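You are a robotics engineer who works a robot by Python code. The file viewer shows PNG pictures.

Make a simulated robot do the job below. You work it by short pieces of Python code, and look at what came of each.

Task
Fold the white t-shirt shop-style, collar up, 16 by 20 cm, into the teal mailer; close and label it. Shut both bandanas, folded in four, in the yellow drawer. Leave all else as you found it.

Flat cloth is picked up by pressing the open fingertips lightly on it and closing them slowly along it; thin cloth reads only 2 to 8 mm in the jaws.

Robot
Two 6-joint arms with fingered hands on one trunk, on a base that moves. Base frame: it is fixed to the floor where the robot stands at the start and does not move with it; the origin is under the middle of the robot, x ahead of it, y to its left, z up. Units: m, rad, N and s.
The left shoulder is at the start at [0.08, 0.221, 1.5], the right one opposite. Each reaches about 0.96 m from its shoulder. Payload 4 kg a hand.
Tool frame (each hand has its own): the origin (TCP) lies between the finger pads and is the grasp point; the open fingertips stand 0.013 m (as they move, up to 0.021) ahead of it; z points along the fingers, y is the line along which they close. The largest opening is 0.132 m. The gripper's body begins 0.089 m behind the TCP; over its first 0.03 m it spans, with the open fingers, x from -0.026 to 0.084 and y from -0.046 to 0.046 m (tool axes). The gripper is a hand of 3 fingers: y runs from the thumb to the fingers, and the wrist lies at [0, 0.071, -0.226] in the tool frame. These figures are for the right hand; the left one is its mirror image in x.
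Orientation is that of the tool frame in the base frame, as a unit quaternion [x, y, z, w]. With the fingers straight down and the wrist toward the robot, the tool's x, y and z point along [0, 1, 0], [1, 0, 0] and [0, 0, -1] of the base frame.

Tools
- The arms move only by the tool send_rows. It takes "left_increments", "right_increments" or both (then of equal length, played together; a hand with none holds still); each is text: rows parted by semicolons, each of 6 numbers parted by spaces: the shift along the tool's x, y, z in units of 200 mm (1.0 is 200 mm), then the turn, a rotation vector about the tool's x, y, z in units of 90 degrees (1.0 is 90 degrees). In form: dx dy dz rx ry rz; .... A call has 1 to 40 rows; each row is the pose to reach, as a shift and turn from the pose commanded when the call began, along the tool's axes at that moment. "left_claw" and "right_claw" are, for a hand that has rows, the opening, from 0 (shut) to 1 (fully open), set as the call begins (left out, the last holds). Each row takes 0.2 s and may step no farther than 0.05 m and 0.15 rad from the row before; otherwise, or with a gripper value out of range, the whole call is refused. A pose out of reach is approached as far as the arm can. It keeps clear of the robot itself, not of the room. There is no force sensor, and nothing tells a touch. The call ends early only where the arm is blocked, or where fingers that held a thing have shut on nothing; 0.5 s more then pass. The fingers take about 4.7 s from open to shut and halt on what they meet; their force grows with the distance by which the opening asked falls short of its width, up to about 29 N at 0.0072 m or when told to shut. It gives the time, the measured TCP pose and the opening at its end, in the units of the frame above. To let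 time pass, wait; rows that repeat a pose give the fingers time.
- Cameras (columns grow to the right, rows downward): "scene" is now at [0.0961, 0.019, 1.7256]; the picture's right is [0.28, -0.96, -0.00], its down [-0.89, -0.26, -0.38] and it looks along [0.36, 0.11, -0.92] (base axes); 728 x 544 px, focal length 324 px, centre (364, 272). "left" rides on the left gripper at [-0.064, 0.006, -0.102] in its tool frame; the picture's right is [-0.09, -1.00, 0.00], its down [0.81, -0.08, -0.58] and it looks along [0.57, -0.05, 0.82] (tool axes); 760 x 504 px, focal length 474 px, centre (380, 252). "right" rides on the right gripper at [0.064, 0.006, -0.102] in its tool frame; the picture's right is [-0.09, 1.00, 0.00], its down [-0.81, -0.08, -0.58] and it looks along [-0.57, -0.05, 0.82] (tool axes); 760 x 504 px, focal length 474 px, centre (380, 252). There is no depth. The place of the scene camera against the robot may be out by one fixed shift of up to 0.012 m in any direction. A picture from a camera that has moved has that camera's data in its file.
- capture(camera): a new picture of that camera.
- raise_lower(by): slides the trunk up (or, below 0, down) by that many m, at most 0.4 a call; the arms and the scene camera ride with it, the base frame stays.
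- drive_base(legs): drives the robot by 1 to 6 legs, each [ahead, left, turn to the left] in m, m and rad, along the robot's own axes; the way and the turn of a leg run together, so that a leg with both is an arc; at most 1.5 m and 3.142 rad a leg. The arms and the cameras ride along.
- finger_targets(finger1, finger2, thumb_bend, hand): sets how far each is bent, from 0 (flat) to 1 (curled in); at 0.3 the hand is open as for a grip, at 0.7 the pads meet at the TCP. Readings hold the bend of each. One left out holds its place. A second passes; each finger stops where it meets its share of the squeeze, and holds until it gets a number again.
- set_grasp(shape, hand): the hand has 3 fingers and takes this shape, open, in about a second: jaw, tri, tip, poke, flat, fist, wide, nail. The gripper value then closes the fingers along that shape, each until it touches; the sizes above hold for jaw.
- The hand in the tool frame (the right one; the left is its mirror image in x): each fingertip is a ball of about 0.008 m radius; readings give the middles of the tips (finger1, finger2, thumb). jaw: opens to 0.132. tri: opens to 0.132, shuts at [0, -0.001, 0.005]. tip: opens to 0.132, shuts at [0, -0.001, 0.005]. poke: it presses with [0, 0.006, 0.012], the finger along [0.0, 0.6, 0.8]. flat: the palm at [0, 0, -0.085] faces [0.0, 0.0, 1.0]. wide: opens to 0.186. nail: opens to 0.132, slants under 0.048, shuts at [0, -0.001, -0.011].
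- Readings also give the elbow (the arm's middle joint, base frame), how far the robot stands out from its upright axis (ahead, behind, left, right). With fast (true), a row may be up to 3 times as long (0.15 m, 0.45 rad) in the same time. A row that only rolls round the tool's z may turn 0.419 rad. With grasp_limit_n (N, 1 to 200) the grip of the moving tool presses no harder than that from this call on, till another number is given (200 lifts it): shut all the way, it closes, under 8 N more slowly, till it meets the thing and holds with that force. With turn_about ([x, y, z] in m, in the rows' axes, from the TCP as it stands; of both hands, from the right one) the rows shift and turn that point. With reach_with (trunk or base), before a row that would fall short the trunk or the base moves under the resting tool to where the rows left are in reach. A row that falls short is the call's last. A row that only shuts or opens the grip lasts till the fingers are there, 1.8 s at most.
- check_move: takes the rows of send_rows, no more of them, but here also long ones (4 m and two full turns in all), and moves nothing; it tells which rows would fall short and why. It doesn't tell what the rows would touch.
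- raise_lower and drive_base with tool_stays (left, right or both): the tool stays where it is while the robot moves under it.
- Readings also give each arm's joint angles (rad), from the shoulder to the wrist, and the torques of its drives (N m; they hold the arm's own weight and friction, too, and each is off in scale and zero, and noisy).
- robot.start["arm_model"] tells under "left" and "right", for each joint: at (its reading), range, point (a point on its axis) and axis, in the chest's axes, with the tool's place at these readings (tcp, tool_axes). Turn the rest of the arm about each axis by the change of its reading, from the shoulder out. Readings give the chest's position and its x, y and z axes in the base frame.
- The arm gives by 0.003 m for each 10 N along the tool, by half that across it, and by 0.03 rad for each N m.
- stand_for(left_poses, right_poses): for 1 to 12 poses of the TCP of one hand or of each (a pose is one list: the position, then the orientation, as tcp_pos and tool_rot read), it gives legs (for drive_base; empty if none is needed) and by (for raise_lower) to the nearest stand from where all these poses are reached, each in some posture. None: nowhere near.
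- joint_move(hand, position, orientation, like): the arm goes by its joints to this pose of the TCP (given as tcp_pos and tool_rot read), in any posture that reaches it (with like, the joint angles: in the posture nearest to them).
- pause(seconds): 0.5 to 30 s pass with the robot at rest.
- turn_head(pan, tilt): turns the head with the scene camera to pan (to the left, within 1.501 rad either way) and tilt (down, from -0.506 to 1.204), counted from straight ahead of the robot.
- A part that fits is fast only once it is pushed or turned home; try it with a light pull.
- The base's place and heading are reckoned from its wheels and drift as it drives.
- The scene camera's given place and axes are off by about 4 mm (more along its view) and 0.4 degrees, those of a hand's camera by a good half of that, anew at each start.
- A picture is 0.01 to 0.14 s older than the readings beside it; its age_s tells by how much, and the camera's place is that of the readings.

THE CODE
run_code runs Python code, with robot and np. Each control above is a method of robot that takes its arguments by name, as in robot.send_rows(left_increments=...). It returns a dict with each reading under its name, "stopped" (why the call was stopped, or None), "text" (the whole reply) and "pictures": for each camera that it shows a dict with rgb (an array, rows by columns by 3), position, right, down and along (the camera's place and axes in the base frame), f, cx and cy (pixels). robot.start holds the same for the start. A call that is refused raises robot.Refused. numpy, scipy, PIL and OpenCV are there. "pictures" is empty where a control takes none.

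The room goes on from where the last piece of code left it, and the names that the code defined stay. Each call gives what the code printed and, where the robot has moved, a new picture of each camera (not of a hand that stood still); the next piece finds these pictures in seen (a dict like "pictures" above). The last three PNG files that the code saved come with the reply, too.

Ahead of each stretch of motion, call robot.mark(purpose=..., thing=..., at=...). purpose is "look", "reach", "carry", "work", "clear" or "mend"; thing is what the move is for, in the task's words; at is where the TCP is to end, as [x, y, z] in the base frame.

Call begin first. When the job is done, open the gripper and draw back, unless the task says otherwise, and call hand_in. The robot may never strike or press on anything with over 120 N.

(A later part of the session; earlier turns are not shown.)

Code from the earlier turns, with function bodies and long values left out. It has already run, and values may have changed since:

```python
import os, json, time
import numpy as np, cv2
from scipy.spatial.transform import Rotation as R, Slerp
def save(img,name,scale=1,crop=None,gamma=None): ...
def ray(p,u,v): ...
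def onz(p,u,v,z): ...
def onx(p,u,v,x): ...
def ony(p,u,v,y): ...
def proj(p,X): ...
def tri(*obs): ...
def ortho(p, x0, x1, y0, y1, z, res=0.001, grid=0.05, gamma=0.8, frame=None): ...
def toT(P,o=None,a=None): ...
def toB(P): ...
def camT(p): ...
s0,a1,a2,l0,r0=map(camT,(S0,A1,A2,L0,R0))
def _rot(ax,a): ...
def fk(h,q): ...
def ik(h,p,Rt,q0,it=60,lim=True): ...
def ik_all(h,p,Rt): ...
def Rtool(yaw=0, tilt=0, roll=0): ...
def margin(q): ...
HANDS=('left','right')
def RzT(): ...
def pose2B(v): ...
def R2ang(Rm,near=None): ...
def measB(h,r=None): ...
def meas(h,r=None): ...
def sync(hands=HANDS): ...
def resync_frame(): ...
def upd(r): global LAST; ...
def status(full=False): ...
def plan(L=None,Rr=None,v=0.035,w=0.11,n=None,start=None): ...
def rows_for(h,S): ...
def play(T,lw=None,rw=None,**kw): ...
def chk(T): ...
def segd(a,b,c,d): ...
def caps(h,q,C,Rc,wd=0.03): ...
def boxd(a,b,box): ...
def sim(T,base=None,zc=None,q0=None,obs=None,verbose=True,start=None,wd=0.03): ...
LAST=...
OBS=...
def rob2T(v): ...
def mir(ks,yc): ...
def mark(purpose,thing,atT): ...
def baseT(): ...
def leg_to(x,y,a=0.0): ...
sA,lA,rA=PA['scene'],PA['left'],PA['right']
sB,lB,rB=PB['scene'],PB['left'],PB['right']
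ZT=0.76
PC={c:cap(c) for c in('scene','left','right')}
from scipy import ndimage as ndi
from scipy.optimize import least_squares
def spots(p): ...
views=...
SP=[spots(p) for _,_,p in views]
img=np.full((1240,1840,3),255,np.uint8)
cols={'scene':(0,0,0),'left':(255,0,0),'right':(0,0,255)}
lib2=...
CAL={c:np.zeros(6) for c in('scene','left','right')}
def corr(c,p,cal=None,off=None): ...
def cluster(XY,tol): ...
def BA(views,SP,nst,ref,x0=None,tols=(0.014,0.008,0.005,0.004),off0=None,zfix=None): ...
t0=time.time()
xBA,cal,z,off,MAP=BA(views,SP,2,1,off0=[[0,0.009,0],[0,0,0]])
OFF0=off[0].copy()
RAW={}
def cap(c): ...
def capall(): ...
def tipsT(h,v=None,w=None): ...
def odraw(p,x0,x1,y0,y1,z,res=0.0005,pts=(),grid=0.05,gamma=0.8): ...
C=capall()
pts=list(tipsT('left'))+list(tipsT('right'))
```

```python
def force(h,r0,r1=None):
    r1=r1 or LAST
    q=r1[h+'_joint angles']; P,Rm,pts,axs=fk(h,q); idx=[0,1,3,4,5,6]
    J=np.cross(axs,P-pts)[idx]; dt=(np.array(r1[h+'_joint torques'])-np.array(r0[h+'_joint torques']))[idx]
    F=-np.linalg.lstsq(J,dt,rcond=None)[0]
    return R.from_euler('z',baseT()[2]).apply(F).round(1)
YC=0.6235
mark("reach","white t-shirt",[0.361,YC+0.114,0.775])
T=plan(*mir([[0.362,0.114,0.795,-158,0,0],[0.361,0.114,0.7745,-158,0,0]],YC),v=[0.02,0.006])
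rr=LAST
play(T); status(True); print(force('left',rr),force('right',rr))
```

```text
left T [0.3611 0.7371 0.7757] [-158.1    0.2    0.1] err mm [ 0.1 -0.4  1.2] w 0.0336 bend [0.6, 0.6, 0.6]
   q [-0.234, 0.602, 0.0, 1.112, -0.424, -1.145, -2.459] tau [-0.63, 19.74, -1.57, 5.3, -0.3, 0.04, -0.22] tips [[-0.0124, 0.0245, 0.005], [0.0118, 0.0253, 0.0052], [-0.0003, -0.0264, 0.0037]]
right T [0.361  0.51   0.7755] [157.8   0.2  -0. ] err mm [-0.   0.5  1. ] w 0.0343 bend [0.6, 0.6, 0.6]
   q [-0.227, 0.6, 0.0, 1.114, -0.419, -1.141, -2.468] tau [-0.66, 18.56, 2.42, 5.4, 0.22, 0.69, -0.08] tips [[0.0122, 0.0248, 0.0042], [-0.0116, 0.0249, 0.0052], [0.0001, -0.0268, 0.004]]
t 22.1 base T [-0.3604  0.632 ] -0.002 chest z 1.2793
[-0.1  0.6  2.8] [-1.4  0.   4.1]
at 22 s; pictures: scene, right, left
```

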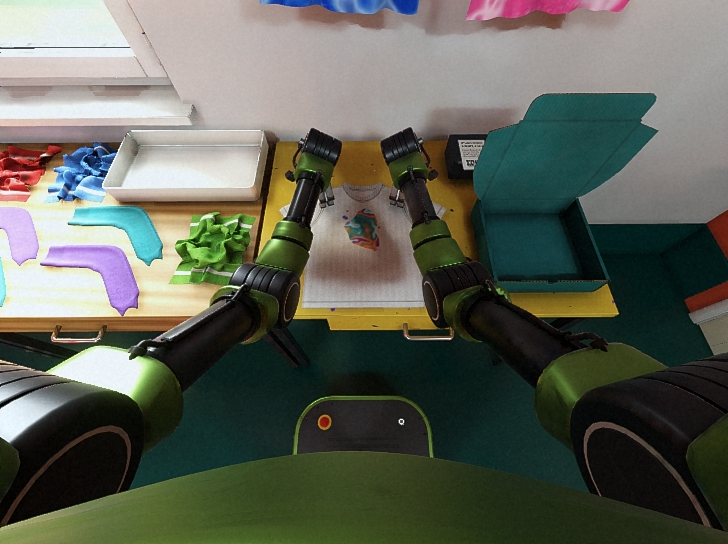

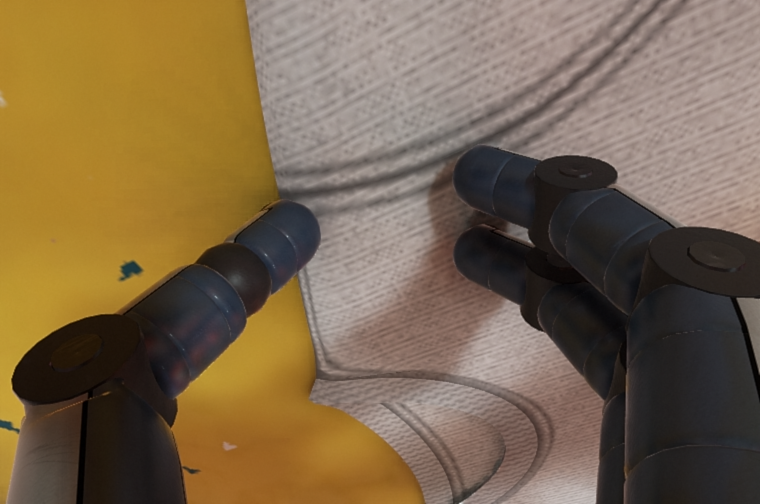

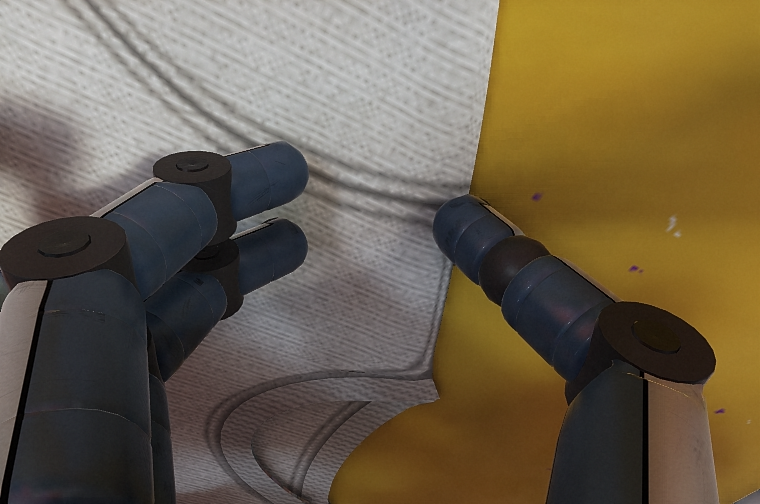

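```python
C=capall()
views+= [('left',1,RAW['left']),('right',1,RAW['right'])]; SP+=[spots(C['left']),spots(C['right'])]
xBA,cal,z,off,MAP=BA(views,SP,2,1,x0=xBA,tols=(0.006,0.004),off0=[OFF0,[0,0,0]])
CAL.update(cal); C=capall()
# height of the cloth's top from the seam lines: compare near and far views
def planefit(pa,pb,x0,x1,y0,y1,zs):
    out=[]
    for z in zs:
        a=cv2.cvtColor(ortho(pa,x0,x1,y0,y1,z,0.0003,None),cv2.COLOR_RGB2GRAY).astype(float); b=cv2.cvtColor(ortho(pb,x0,x1,y0,y1,z,0.0003,None),cv2.COLOR_RGB2GRAY).astype(float)
        a=cv2.GaussianBlur(a,(0,0),2)-cv2.GaussianBlur(a,(0,0),12); b=cv2.GaussianBlur(b,(0,0),2)-cv2.GaussianBlur(b,(0,0),12)
        out.append(np.corrcoef(a.ravel(),b.ravel())[0,1])
    return zs[int(np.argmax(out))],max(out)
print(planefit(C['left'],C['right'],0.36,0.405,0.59,0.66,np.arange(0.755,0.772,0.0005)))
save(np.hstack([odraw(C['left'],0.3,0.45,0.58,0.8,0.764,0.0003,(),0.02),odraw(C['right'],0.3,0.45,0.46,0.68,0.764,0.0003,(),0.02)]),'a.png')
```

```text
0.006 28 94 rms 0.15 z 0.7597
0.004 28 94 rms 0.15 z 0.7597
z 0.759696911523964 +- 0.001677198528449516
{'scene': array([0.0009, 0.0003, 0.001 , 0.0036, 0.0041, 0.0072]), 'left': array([ 0.002 , -0.0007, -0.0048, -0.0019,  0.0032,  0.001 ]), 'right': array([-0.0009, -0.0022,  0.0005,  0.0027, -0.0012, -0.0039]), 'shift': array([-0.0008, -0.0022, -0.0022])} [[-0.0006  0.0072  0.0016]
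 [ 0.     -0.     -0.    ]]
(np.float64(0.7634999999999991), np.float64(0.4522818281997832))
at 22 s; pictures: a.png
```

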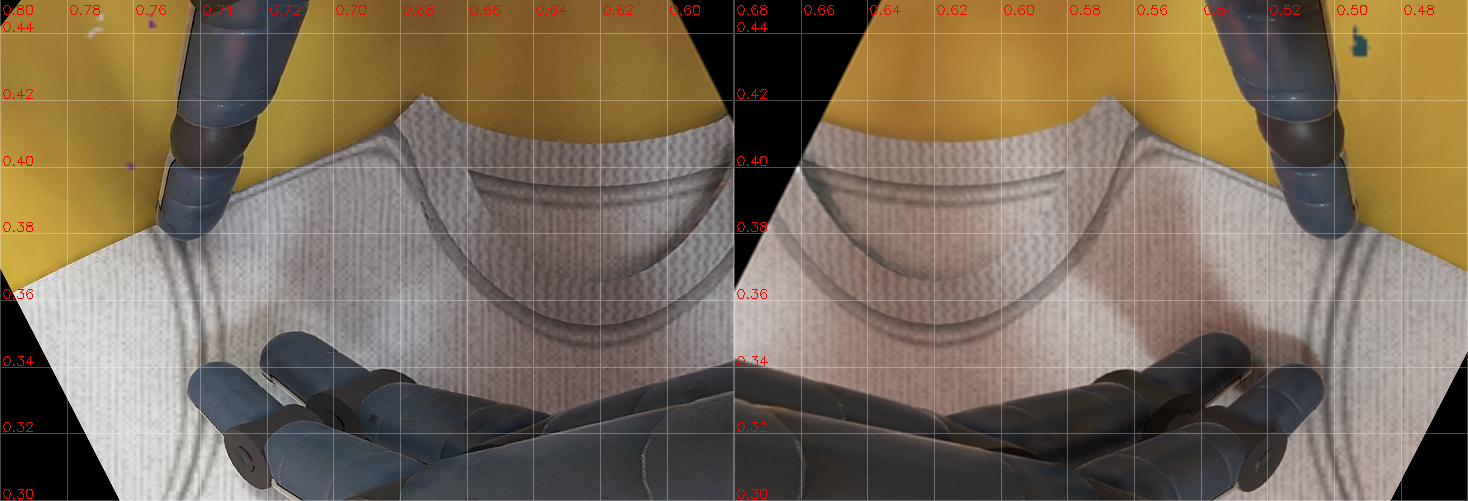

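```python
rr=LAST
T=plan(*mir([[0.361,0.114,0.7715,-158,0,0]],YC),n=[2])
play(T); status(True); print(force('left',rr),force('right',rr))
```

```text
left T [0.3615 0.7372 0.7753] [-158.1    0.1   -0.1] err mm [ 0.5 -0.3  3.8] w 0.0343 bend [0.6, 0.6, 0.6]
   q [-0.232, 0.606, 0.0, 1.101, -0.424, -1.14, -2.457] tau [-0.09, 17.82, -1.3, 4.44, -0.15, -0.25, -0.31] tips [[-0.0124, 0.0245, 0.005], [0.0118, 0.0253, 0.0052], [-0.0003, -0.0264, 0.0037]]
right T [0.361  0.5099 0.7748] [157.8  -0.    0.3] err mm [0.  0.4 3.3] w 0.035 bend [0.6, 0.6, 0.6]
   q [-0.225, 0.606, 0.0, 1.101, -0.414, -1.136, -2.468] tau [0.09, 14.97, 2.36, 3.4, 0.13, 0.42, -0.22] tips [[0.0122, 0.0248, 0.0042], [-0.0116, 0.0249, 0.0052], [0.0001, -0.0268, 0.004]]
t 23.1 base T [-0.3604  0.632 ] -0.002 chest z 1.2794
[ 0.9 -0.9  2. ] [-0.   1.2  5.2]
at 23 s; pictures: scene
```

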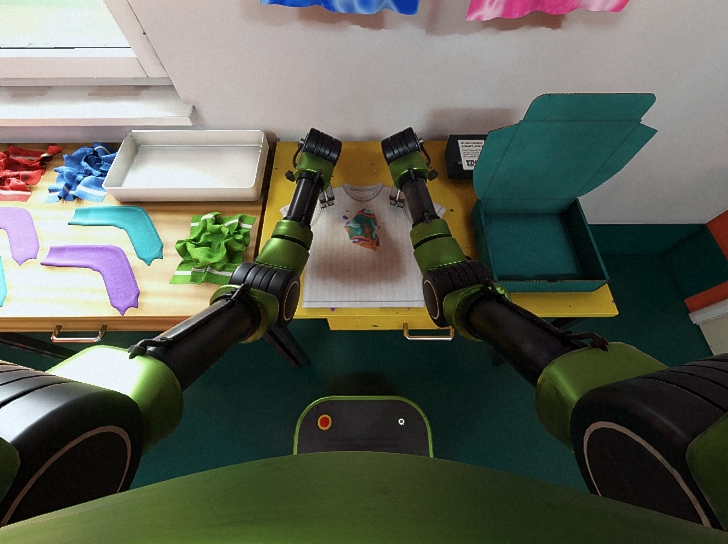

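```python
mark("work","white t-shirt",[0.361,YC+0.114,0.775])
T=plan(*mir([[0.361,0.114,0.7725,-158,0,0]],YC),n=[8])
play(T,lw=0,rw=0); status(True)
C=capall(); save(np.hstack([C['left']['rgb'],C['right']['rgb']]),'a.png',1,None,0.7)
```

```text
left T [0.361  0.7368 0.7749] [-158.2    0.3   -0.1] err mm [-0.  -0.7  2.4] w 0.0 bend [0.7, 0.69, 0.7]
   q [-0.232, 0.602, 0.0, 1.108, -0.422, -1.14, -2.457] tau [0.81, 17.76, -2.15, 5.15, -0.91, -0.15, -0.44] tips [[-0.0119, 0.0089, 0.0048], [0.0116, 0.0093, 0.0047], [0.0005, -0.003, 0.0039]]
right T [0.3606 0.5107 0.7743] [157.8   0.2   0.1] err mm [-0.4  1.2  1.8] w 0.0 bend [0.7, 0.7, 0.7]
   q [-0.227, 0.602, 0.0, 1.107, -0.415, -1.136, -2.466] tau [0.55, 16.18, 2.34, 5.03, -0.34, 0.48, -0.28] tips [[0.0123, 0.0078, 0.0039], [-0.0122, 0.0075, 0.0039], [-0.0009, -0.0031, 0.0034]]
t 27.3 base T [-0.3604  0.632 ] -0.002 chest z 1.2792
at 27 s; pictures: scene, right, left, a.png
```

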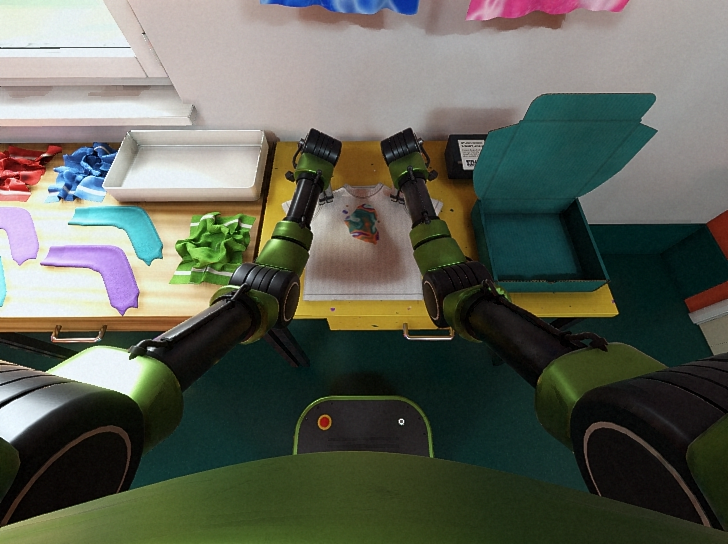

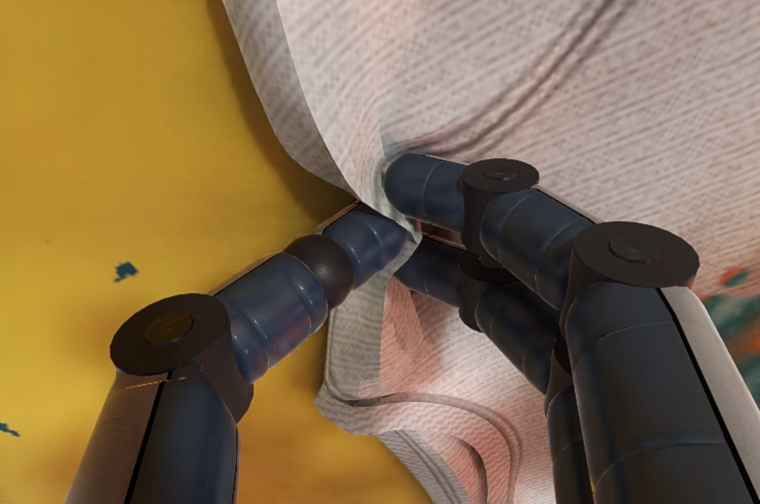

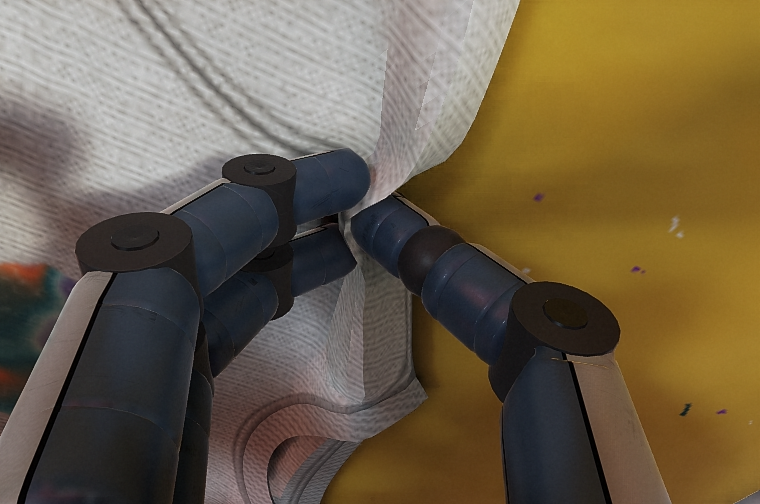

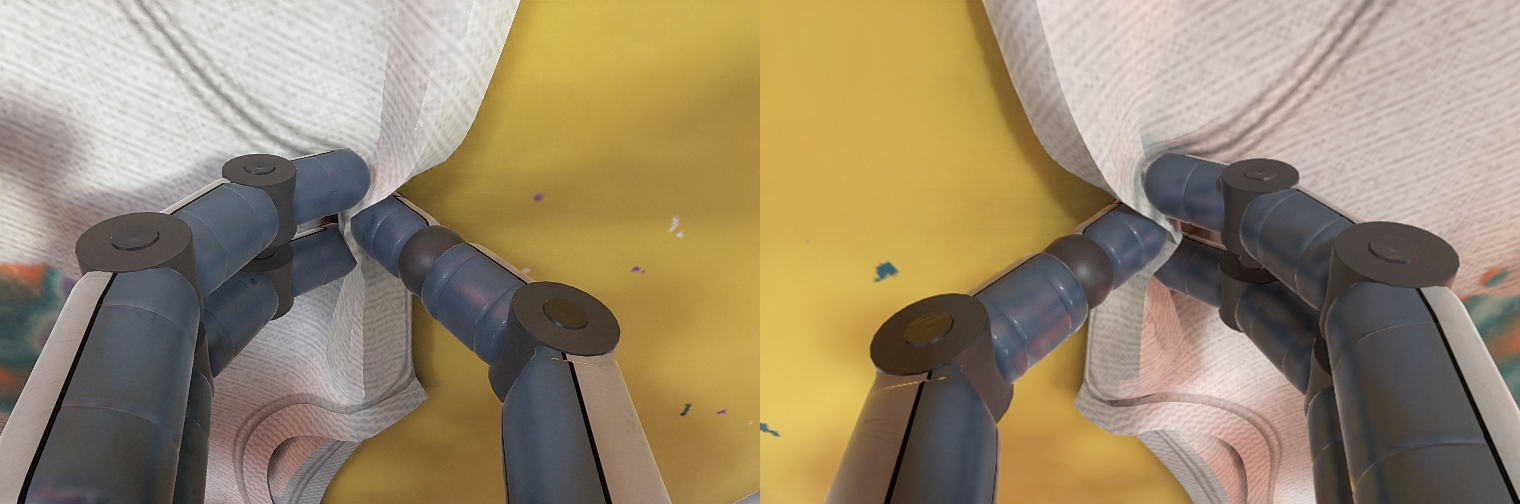

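```python
sAc=corr('scene',sA,off=OFF0); sBc=corr('scene',sB); s0c=corr('scene',s0,off=OFF0); a1c=corr('scene',a1,off=OFF0)
print('blue BL',tri((sAc,91/2,294/2),(sBc,520/2,7/2)))
print('blue BR',tri((sAc,368/2,280/2),(sBc,836/2,26/2)))
print('pink BL',tri((sAc,453/2,280/2),(sBc,932/2,39/2)))
print('pink BR',tri((sAc,693/2,248/2),(sBc,1243/2,21/2)))
T=plan(*mir([[0.361,0.114,0.84,-160,5,0],[0.38,0.114,1.0,-165,25,0],[0.42,0.114,1.115,-168,45,0]],YC),v=[0.025,0.035,0.03])
q,res,m=sim(T)
```

```text
blue BL (array([0.5033, 0.8205, 1.1786]), [0.0, 0.0])
blue BR (array([0.4977, 0.5083, 1.1637]), [0.0002, 0.0002])
pink BL (array([0.4954, 0.4094, 1.1531]), [0.0002, 0.0002])
pink BR (array([0.489 , 0.1066, 1.1697]), [0.0002, 0.0002])
rows 13
  left {'err': 0.0, 'marg': 0.314, 'dq': 0.094, 'j4': 1.137, 'at': (10, 7)} q [-0.26  0.63  0.    1.78 -0.47 -1.   -2.69]
  right {'err': 0.0, 'marg': 0.29, 'dq': 0.094, 'j4': 1.152, 'at': (10, 7)} q [-0.23  0.62  0.    1.79 -0.43 -1.   -2.71]
  clear {'arms': (0.06, 0, 'wrist', 'wrist'), 'lid': (0.074, 7, 'right', 'cam'), 'rail': (0.017, 12, 'right', 'th')}
at 27 s; pictures: none, as the robot has not moved
```

```python
OBS['rail']=((0.478,0.02,1.145),(0.62,0.88,1.35))
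T=plan(*mir([[0.361,0.114,0.84,-160,5,0],[0.385,0.114,1.0,-163,25,0],[0.44,0.114,1.12,-165,42,0]],YC),v=[0.022,0.03,0.025])
q,res,m=sim(T,wd=0)
assert all(res[h]['err']<1e-3 for h in HANDS) and m['rail'][0]>0.008
mark("carry","white t-shirt",[0.44,YC+0.114,1.12])
play(T); status()
C=capall(); save(C['scene']['rgb'],'a.png',3,(214,0,514,330),0.8)
```

```text
rows 15
  left {'err': 0.0, 'marg': 0.36, 'dq': 0.081, 'j4': 1.133, 'at': (11, 7)} q [-0.25  0.71  0.    1.68 -0.48 -1.05 -2.64]
  right {'err': 0.0, 'marg': 0.337, 'dq': 0.08, 'j4': 1.148, 'at': (11, 7)} q [-0.23  0.7   0.    1.69 -0.45 -1.04 -2.66]
  clear {'arms': (0.06, 0, 'wrist', 'wrist'), 'lid': (0.075, 7, 'right', 'cam'), 'rail': (0.024, 14, 'right', 'th')}
left T [0.4393 0.737  1.1203] [-165.    42.2   -0.1] err mm [-0.7 -0.5  0.3] w 0.0 bend [0.7, 0.69, 0.7]
right T [0.4402 0.5089 1.1192] [164.8  42.   -0. ] err mm [ 0.2 -0.6 -0.8] w 0.0 bend [0.7, 0.7, 0.7]
t 31.3 base T [-0.3604  0.632 ] -0.002 chest z 1.2792
at 33 s; pictures: scene, right, left, a.png
```

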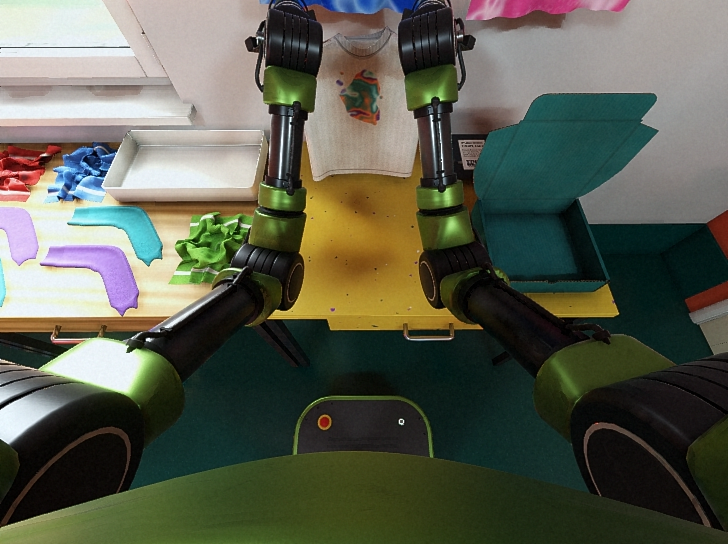

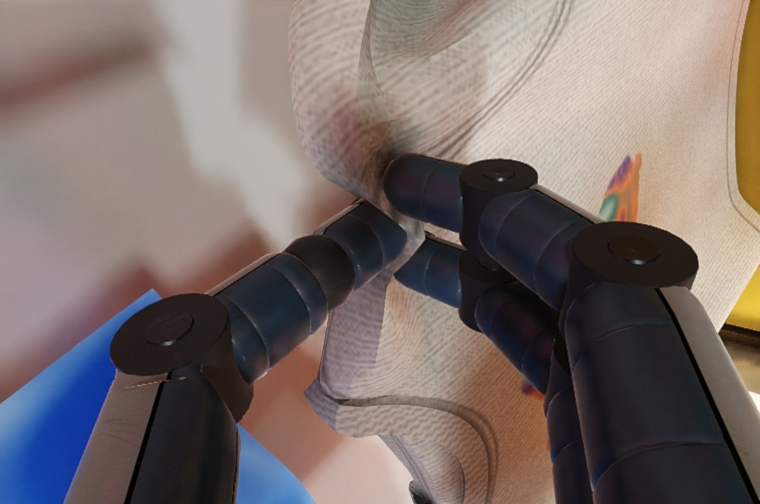

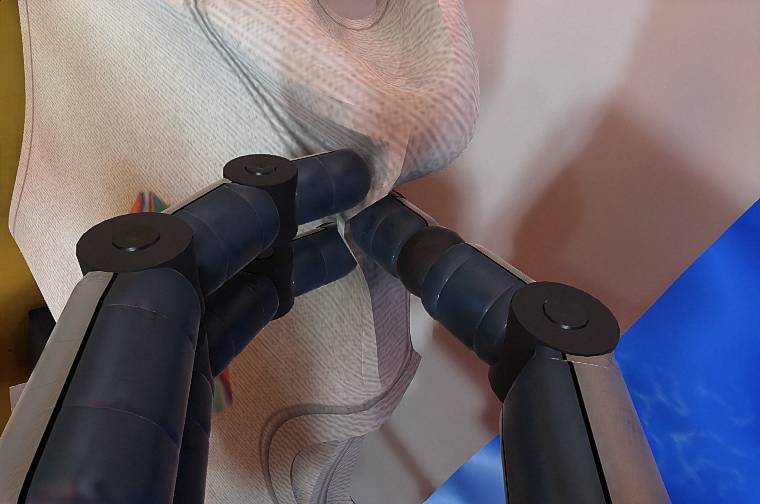

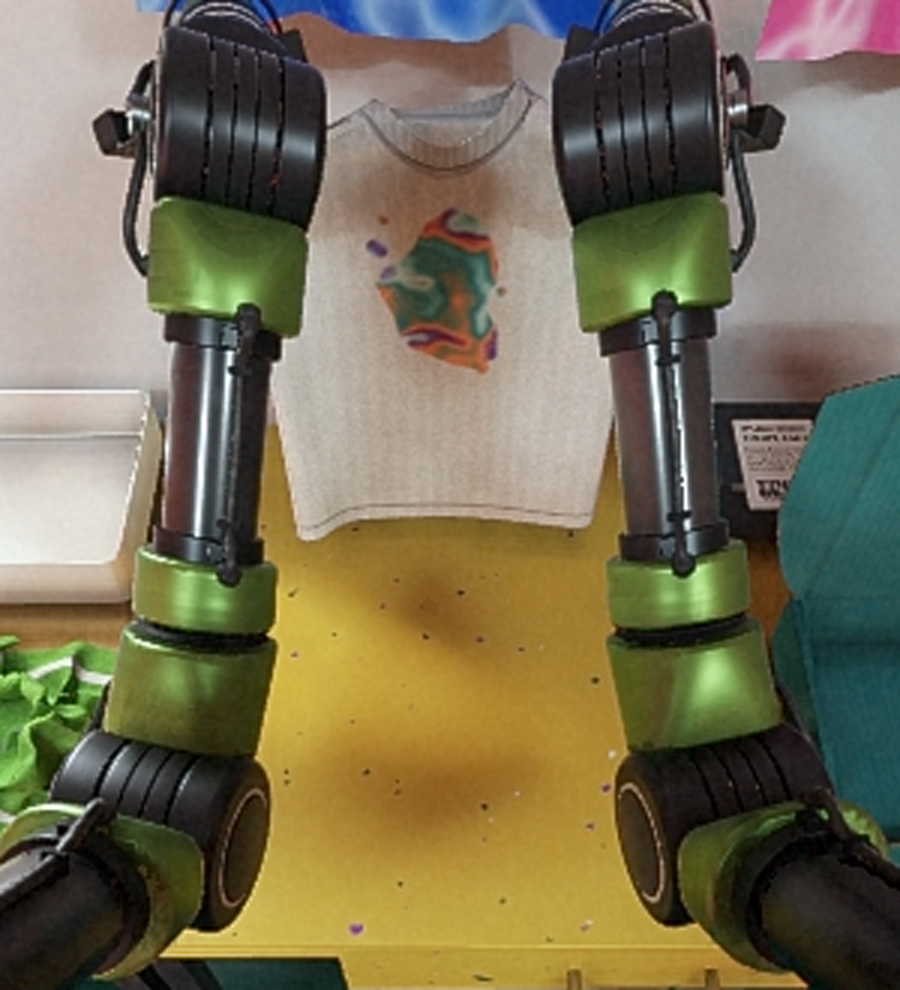

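```python
T=plan(*mir([[0.425,0.114,1.098,-165,42,0],[0.37,0.114,1.06,-165,42,0],[0.22,0.114,0.92,-165,42,0],[0.155,0.114,0.865,-165,42,0]],YC),v=[0.02,0.022,0.028,0.025])
q,res,m=sim(T,wd=0)
assert all(res[h]['err']<1e-3 for h in HANDS)
mark("work","white t-shirt",[0.07,YC+0.114,0.79])
play(T); status()
C=capall(); save(C['scene']['rgb'],'a.png',3,(184,100,544,400),0.8)
```

```text
rows 17
  left {'err': 0.0, 'marg': 0.365, 'dq': 0.076, 'j4': 1.702, 'at': (15, 4)} q [-0.52 -0.28  0.    2.2  -0.99 -0.85 -2.04]
  right {'err': 0.0, 'marg': 0.346, 'dq': 0.077, 'j4': 1.712, 'at': (0, 7)} q [-0.47 -0.3   0.    2.22 -0.95 -0.8  -2.08]
  clear {'arms': (0.074, 4, 'wrist', 'wrist'), 'lid': (0.075, 4, 'right', 'cam'), 'rail': (0.031, 0, 'right', 'th')}
left T [0.1543 0.7374 0.8648] [-164.9   42.3   -0. ] err mm [-0.7 -0.1 -0.2] w 0.0 bend [0.7, 0.69, 0.7]
right T [0.1545 0.509  0.8653] [164.8  42.1  -0.1] err mm [-0.5 -0.5  0.3] w 0.0 bend [0.7, 0.7, 0.7]
t 37.0 base T [-0.3604  0.632 ] -0.002 chest z 1.2792
at 38 s; pictures: scene, right, left, a.png
```

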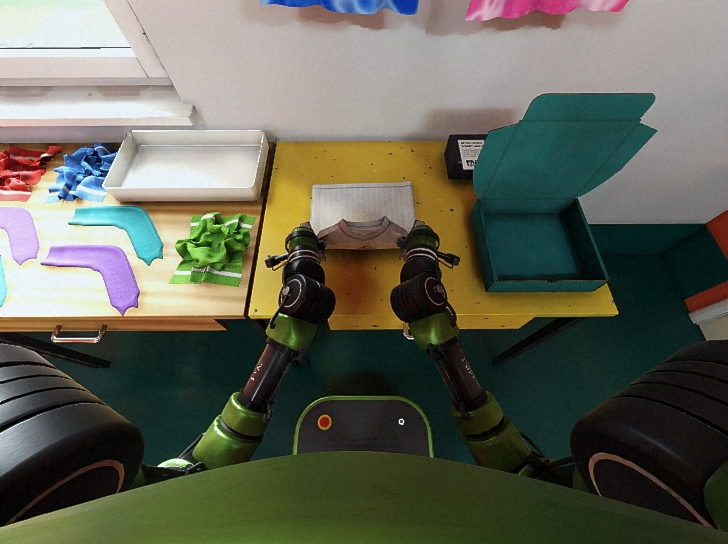

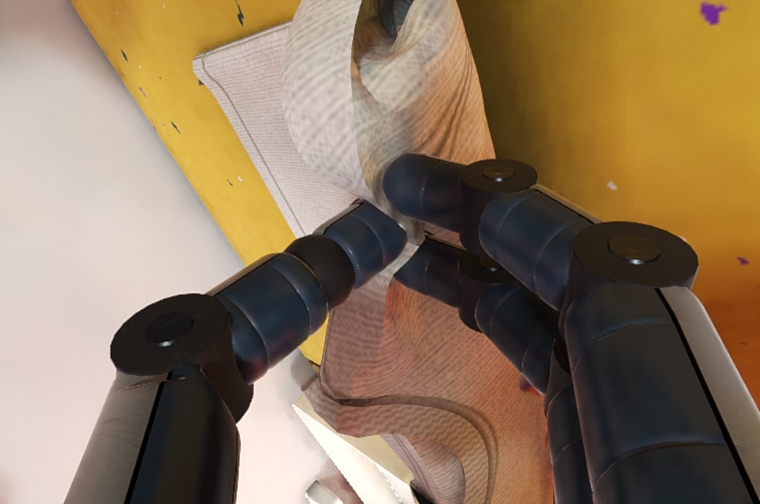

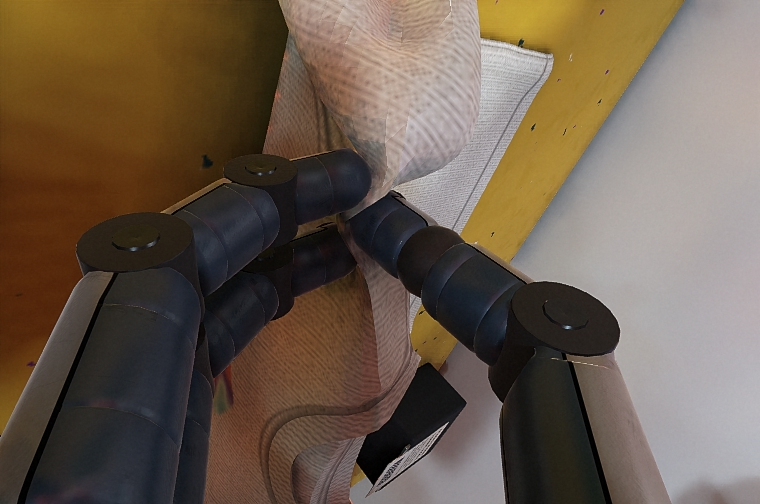

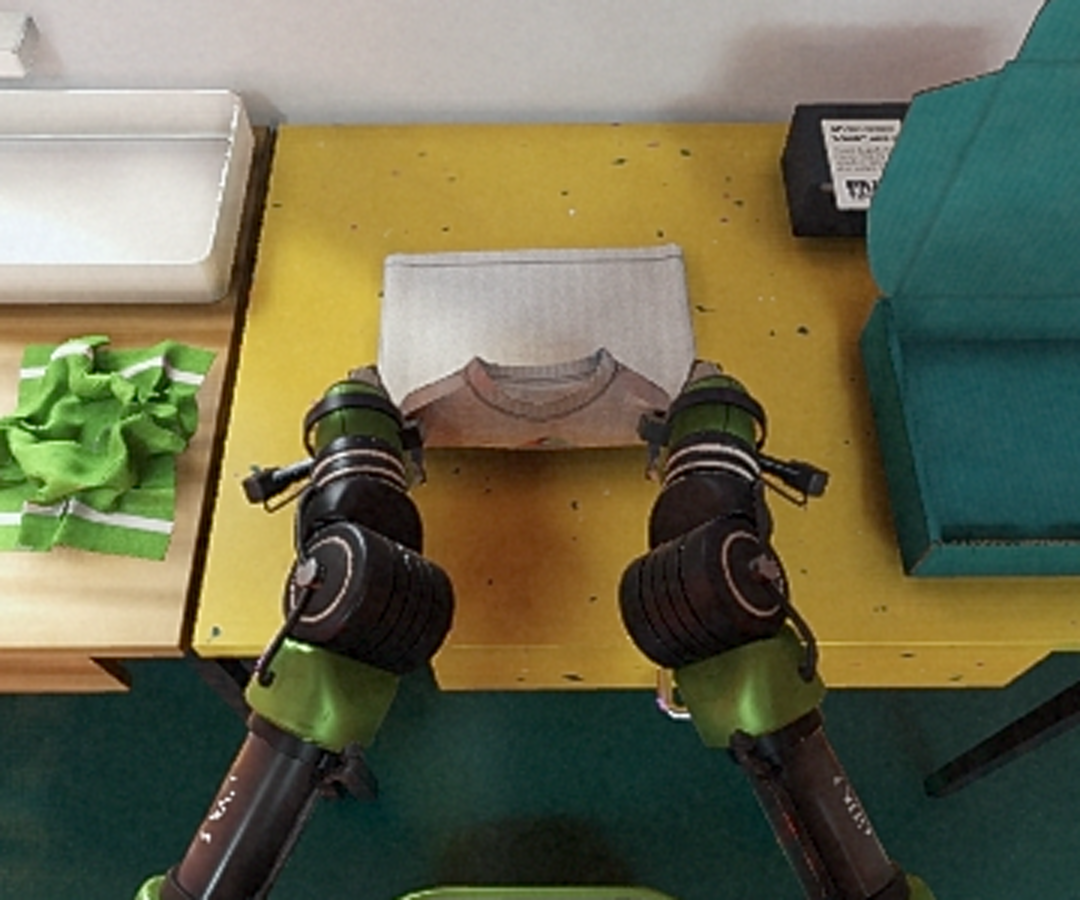

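```python
def avgcap(c,n=6):
    ps=[cap(c) for _ in range(n)]; p=dict(ps[-1]); p['rgb']=np.mean([q['rgb'] for q in ps],0).round().astype(np.uint8); return p
p=avgcap('scene')
save(p['rgb'],'a.png',7,(260,190,470,310),0.7)
for z in(0.77,0.8,0.83): print(onz(p,324,256.7,z))
save(C['left']['rgb'],'b.png',1.7,None,0.7); save(C['right']['rgb'],'c.png',1.7,None,0.7)
```

```text
[0.163  0.7245 0.77  ]
[0.1458 0.7204 0.8   ]
[0.1286 0.7164 0.83  ]
at 38 s; pictures: a.png, b.png, c.png
```

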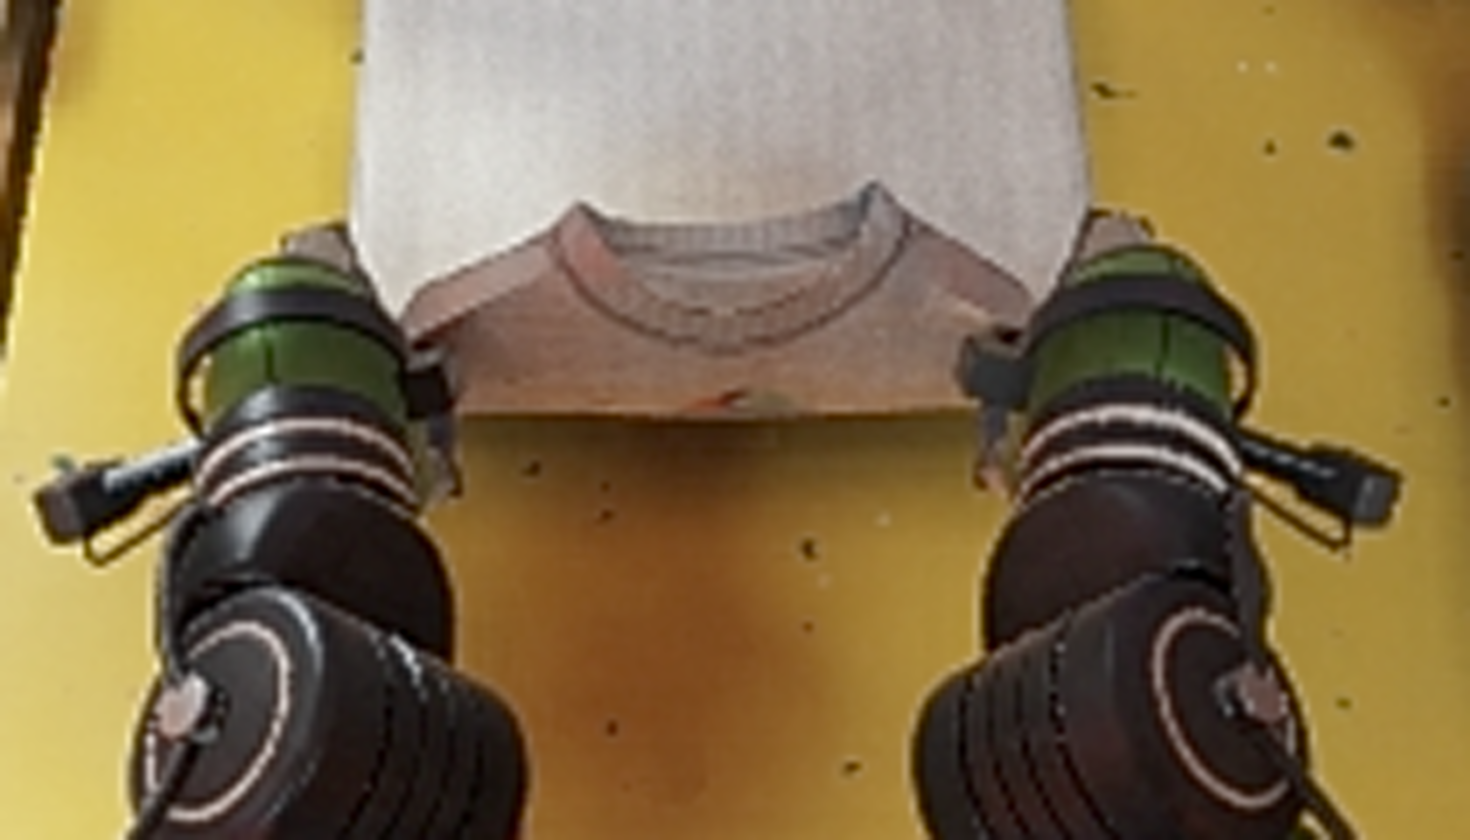

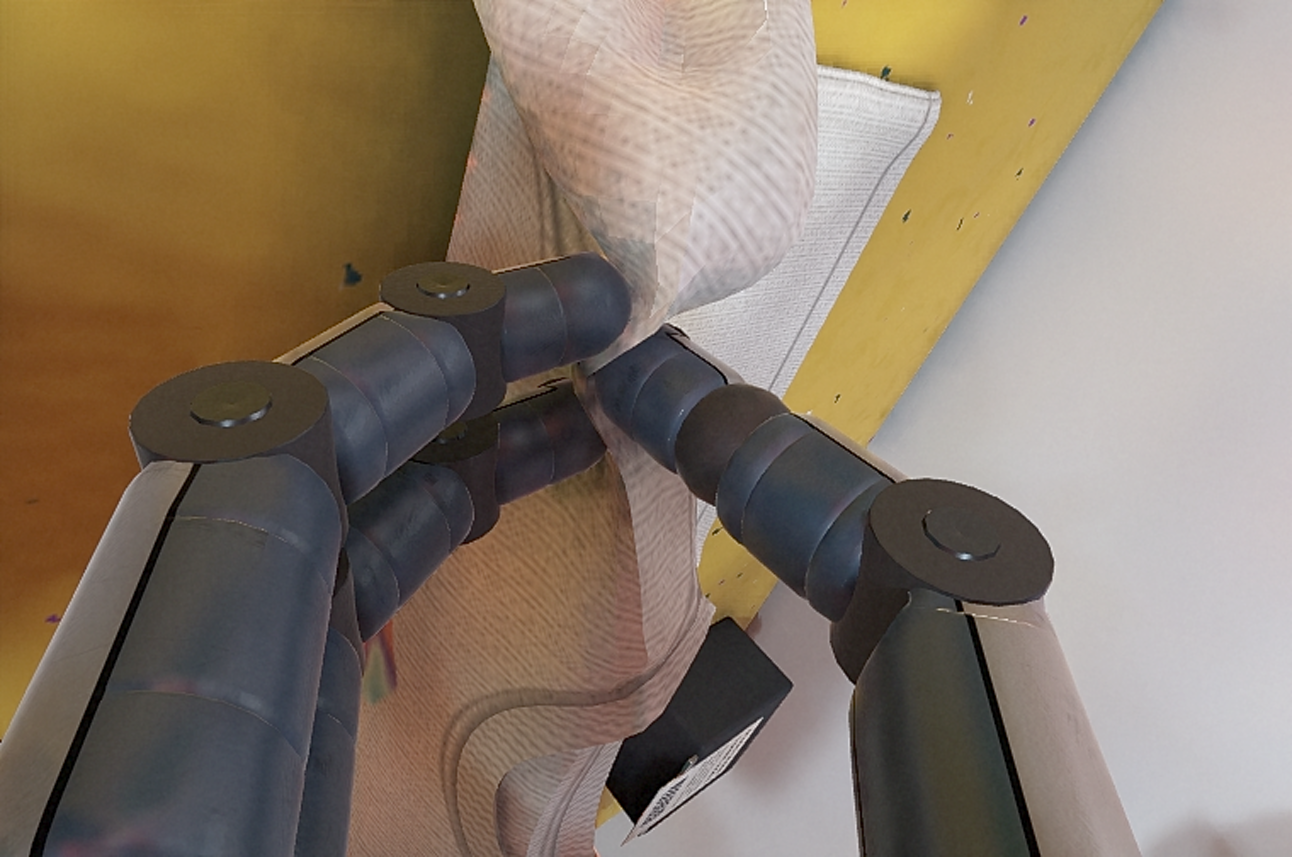

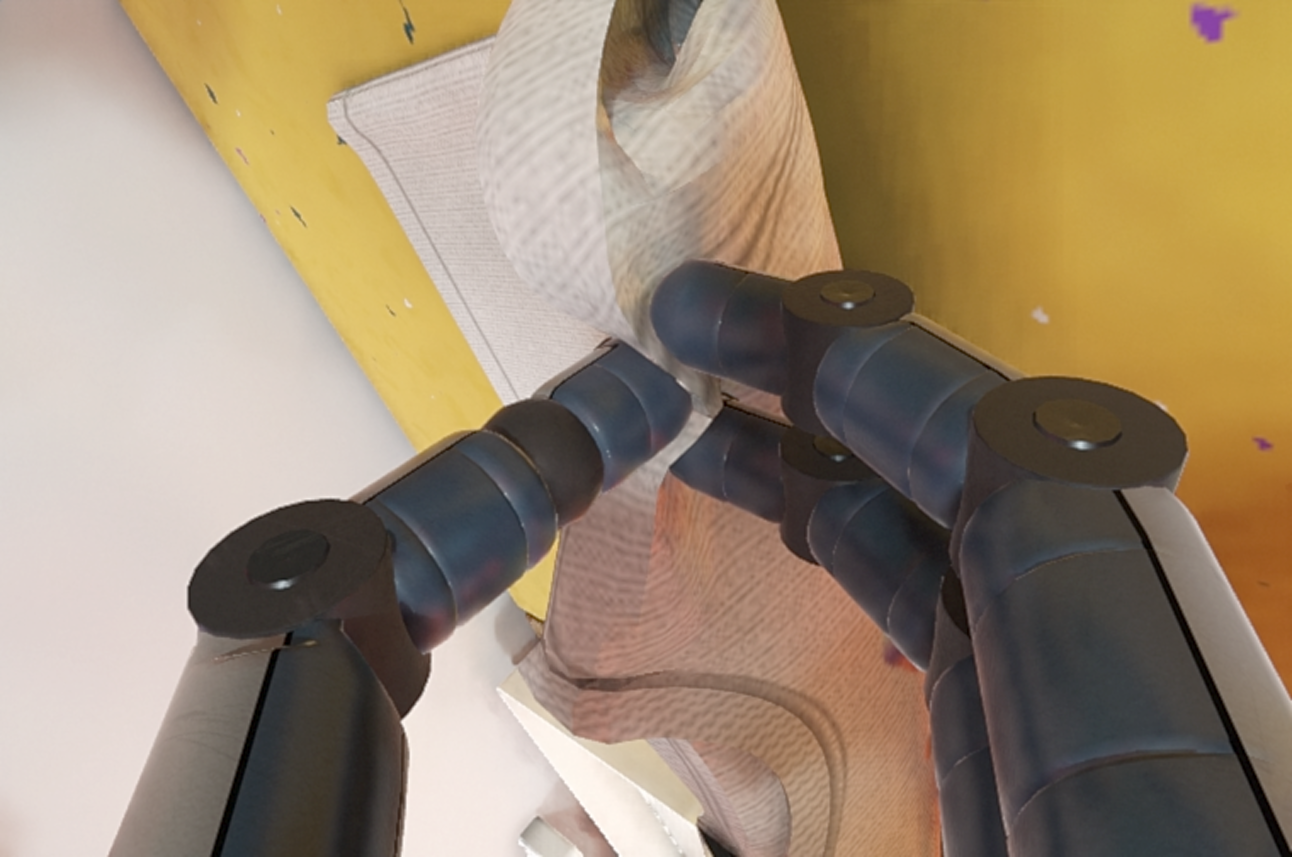

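```python
T=plan(*mir([[0.11,0.114,0.828,-165,48,0],[0.073,0.114,0.797,-165,55,0]],YC),v=[0.018,0.012])
q,res,m=sim(T,wd=0.03); chk(T)
assert all(res[h]['err']<1e-3 for h in HANDS)
play(T); status()
C=capall(); save(C['scene']['rgb'],'a.png',4,(234,150,494,350),0.8)
```

```text
rows 9
  left {'err': 0.0, 'marg': 0.37, 'dq': 0.13, 'j4': 2.024, 'at': (0, 4)} q [-0.81 -0.52  0.    2.02 -1.7  -0.99 -1.23]
  right {'err': 0.0, 'marg': 0.356, 'dq': 0.139, 'j4': 2.039, 'at': (0, 4)} q [-0.75 -0.55  0.    2.04 -1.72 -0.92 -1.2 ]
  clear {'table': (0.064, 8, 'right', 'palm')}
every row is in reach
left fingertips at the last pose, as now bent (base frame): [[0.296, 0.618, 0.784], [0.304, 0.595, 0.788], [0.306, 0.611, 0.796]]
right fingertips at the last pose, as now bent (base frame): [[0.332, 0.374, 0.786], [0.332, 0.397, 0.791], [0.338, 0.383, 0.797]]
left T [0.0727 0.7374 0.7959] [-164.9   55.2   -0.1] err mm [-0.3 -0.1 -1.1] w 0.0 bend [0.7, 0.69, 0.7]
right T [0.0726 0.5096 0.797 ] [164.4  54.7  -0.2] err mm [-0.4  0.1  0. ] w 0.0 bend [0.7, 0.7, 0.7]
t 40.8 base T [-0.3604  0.632 ] -0.002 chest z 1.2792
at 41 s; pictures: scene, right, left, a.png
```

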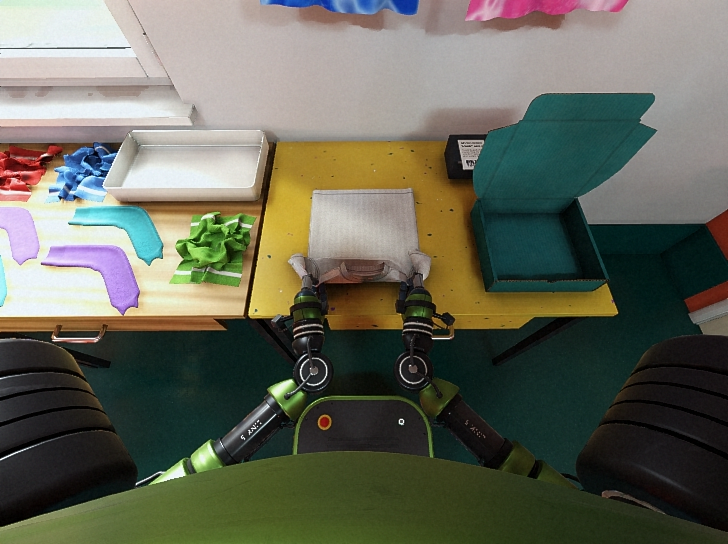

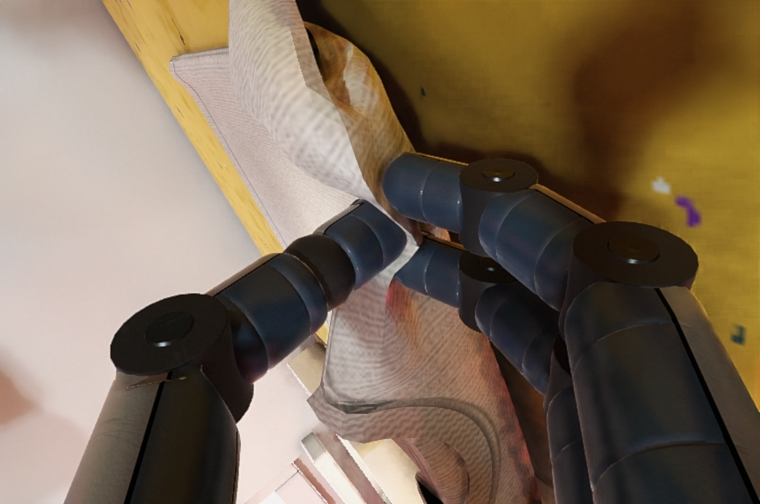

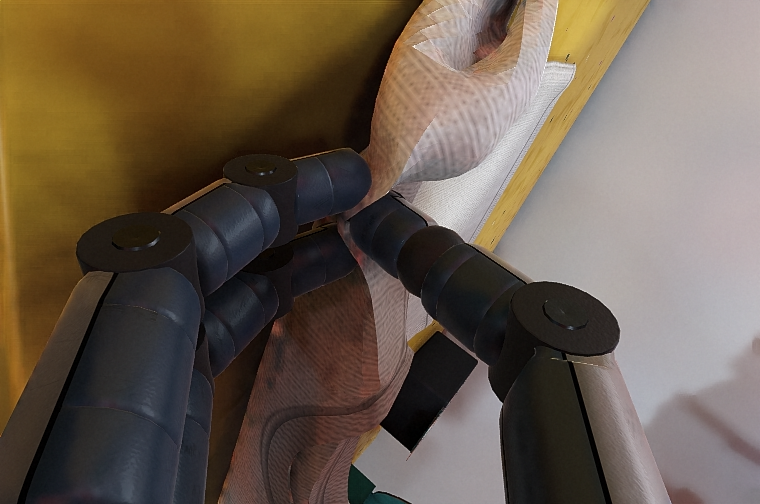

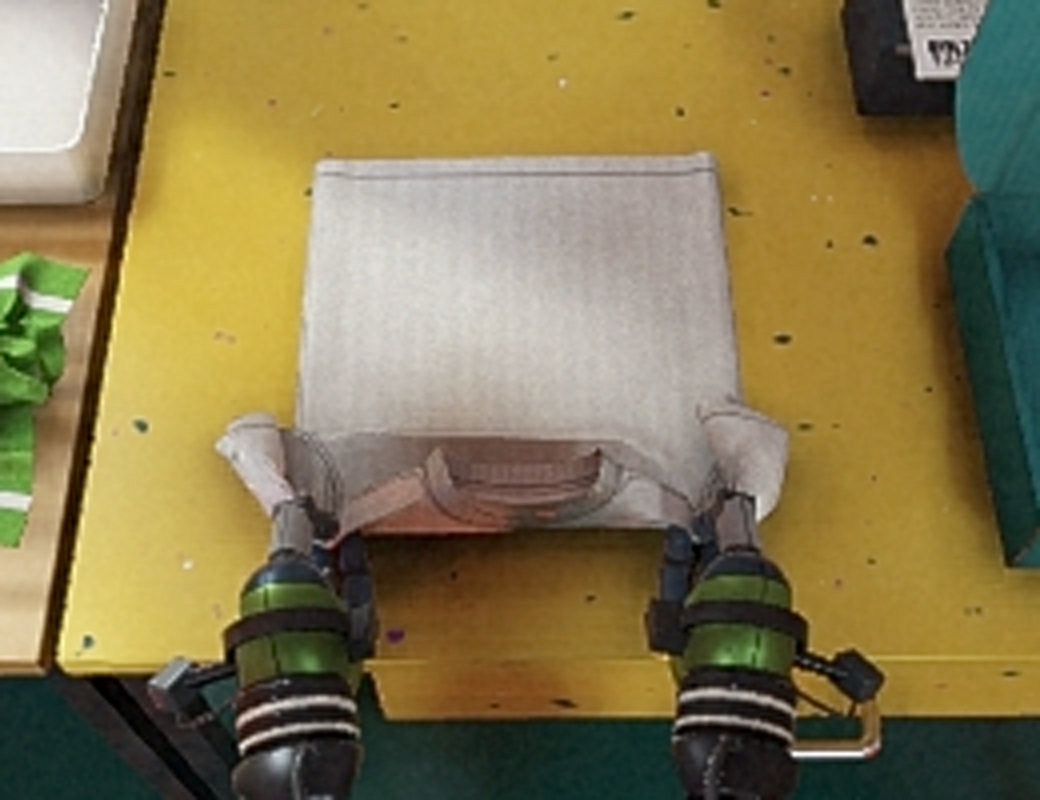

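```python
mark("clear","white t-shirt",[0.03,YC+0.19,0.89])
T=plan(*mir([[0.068,0.116,0.797,-165,55,0]],YC),n=[4])
play(T,lw=0.028,rw=0.028); status()
T=plan(*mir([[0.025,0.125,0.812,-163,52,0],[0.035,0.20,0.90,-150,20,0]],YC),v=[0.015,0.03])
q,res,m=sim(T,wd=0.03)
assert all(res[h]['err']<1e-3 for h in HANDS)
play(T); status()
p=avgcap('scene',4); C=capall()
save(odraw(p,-0.06,0.5,0.33,0.92,0.764,0.0005),'a.png')
```

```text
left T [0.0681 0.7399 0.7957] [-165.    55.3   -0.2] err mm [ 0.1  0.4 -1.3] w 0.0286 bend [0.62, 0.61, 0.61]
right T [0.0679 0.5075 0.7968] [164.5  54.8  -0.3] err mm [-0.1  0.  -0.2] w 0.0283 bend [0.61, 0.61, 0.62]
t 42.0 base T [-0.3604  0.632 ] -0.002 chest z 1.2792
rows 10
  left {'err': 0.02, 'marg': 0.0, 'dq': 0.263, 'j4': 2.054, 'at': (8, 4)} q [-0.34 -0.39  0.    2.57 -0.61 -1.39 -2.37]
  right {'err': 0.025, 'marg': 0.0, 'dq': 0.292, 'j4': 2.068, 'at': (8, 4)} q [-0.27 -0.4   0.    2.57 -0.56 -1.35 -2.42]
  clear {'table': (0.072, 0, 'right', 'palm')}
Traceback (most recent call last):
  File "code31", line 7, in <module>
    assert all(res[h]['err']<1e-3 for h in HANDS)
           ~~~^^^^^^^^^^^^^^^^^^^^^^^^^^^^^^^^^^^
AssertionError
at 42 s; pictures: scene, right, left
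```

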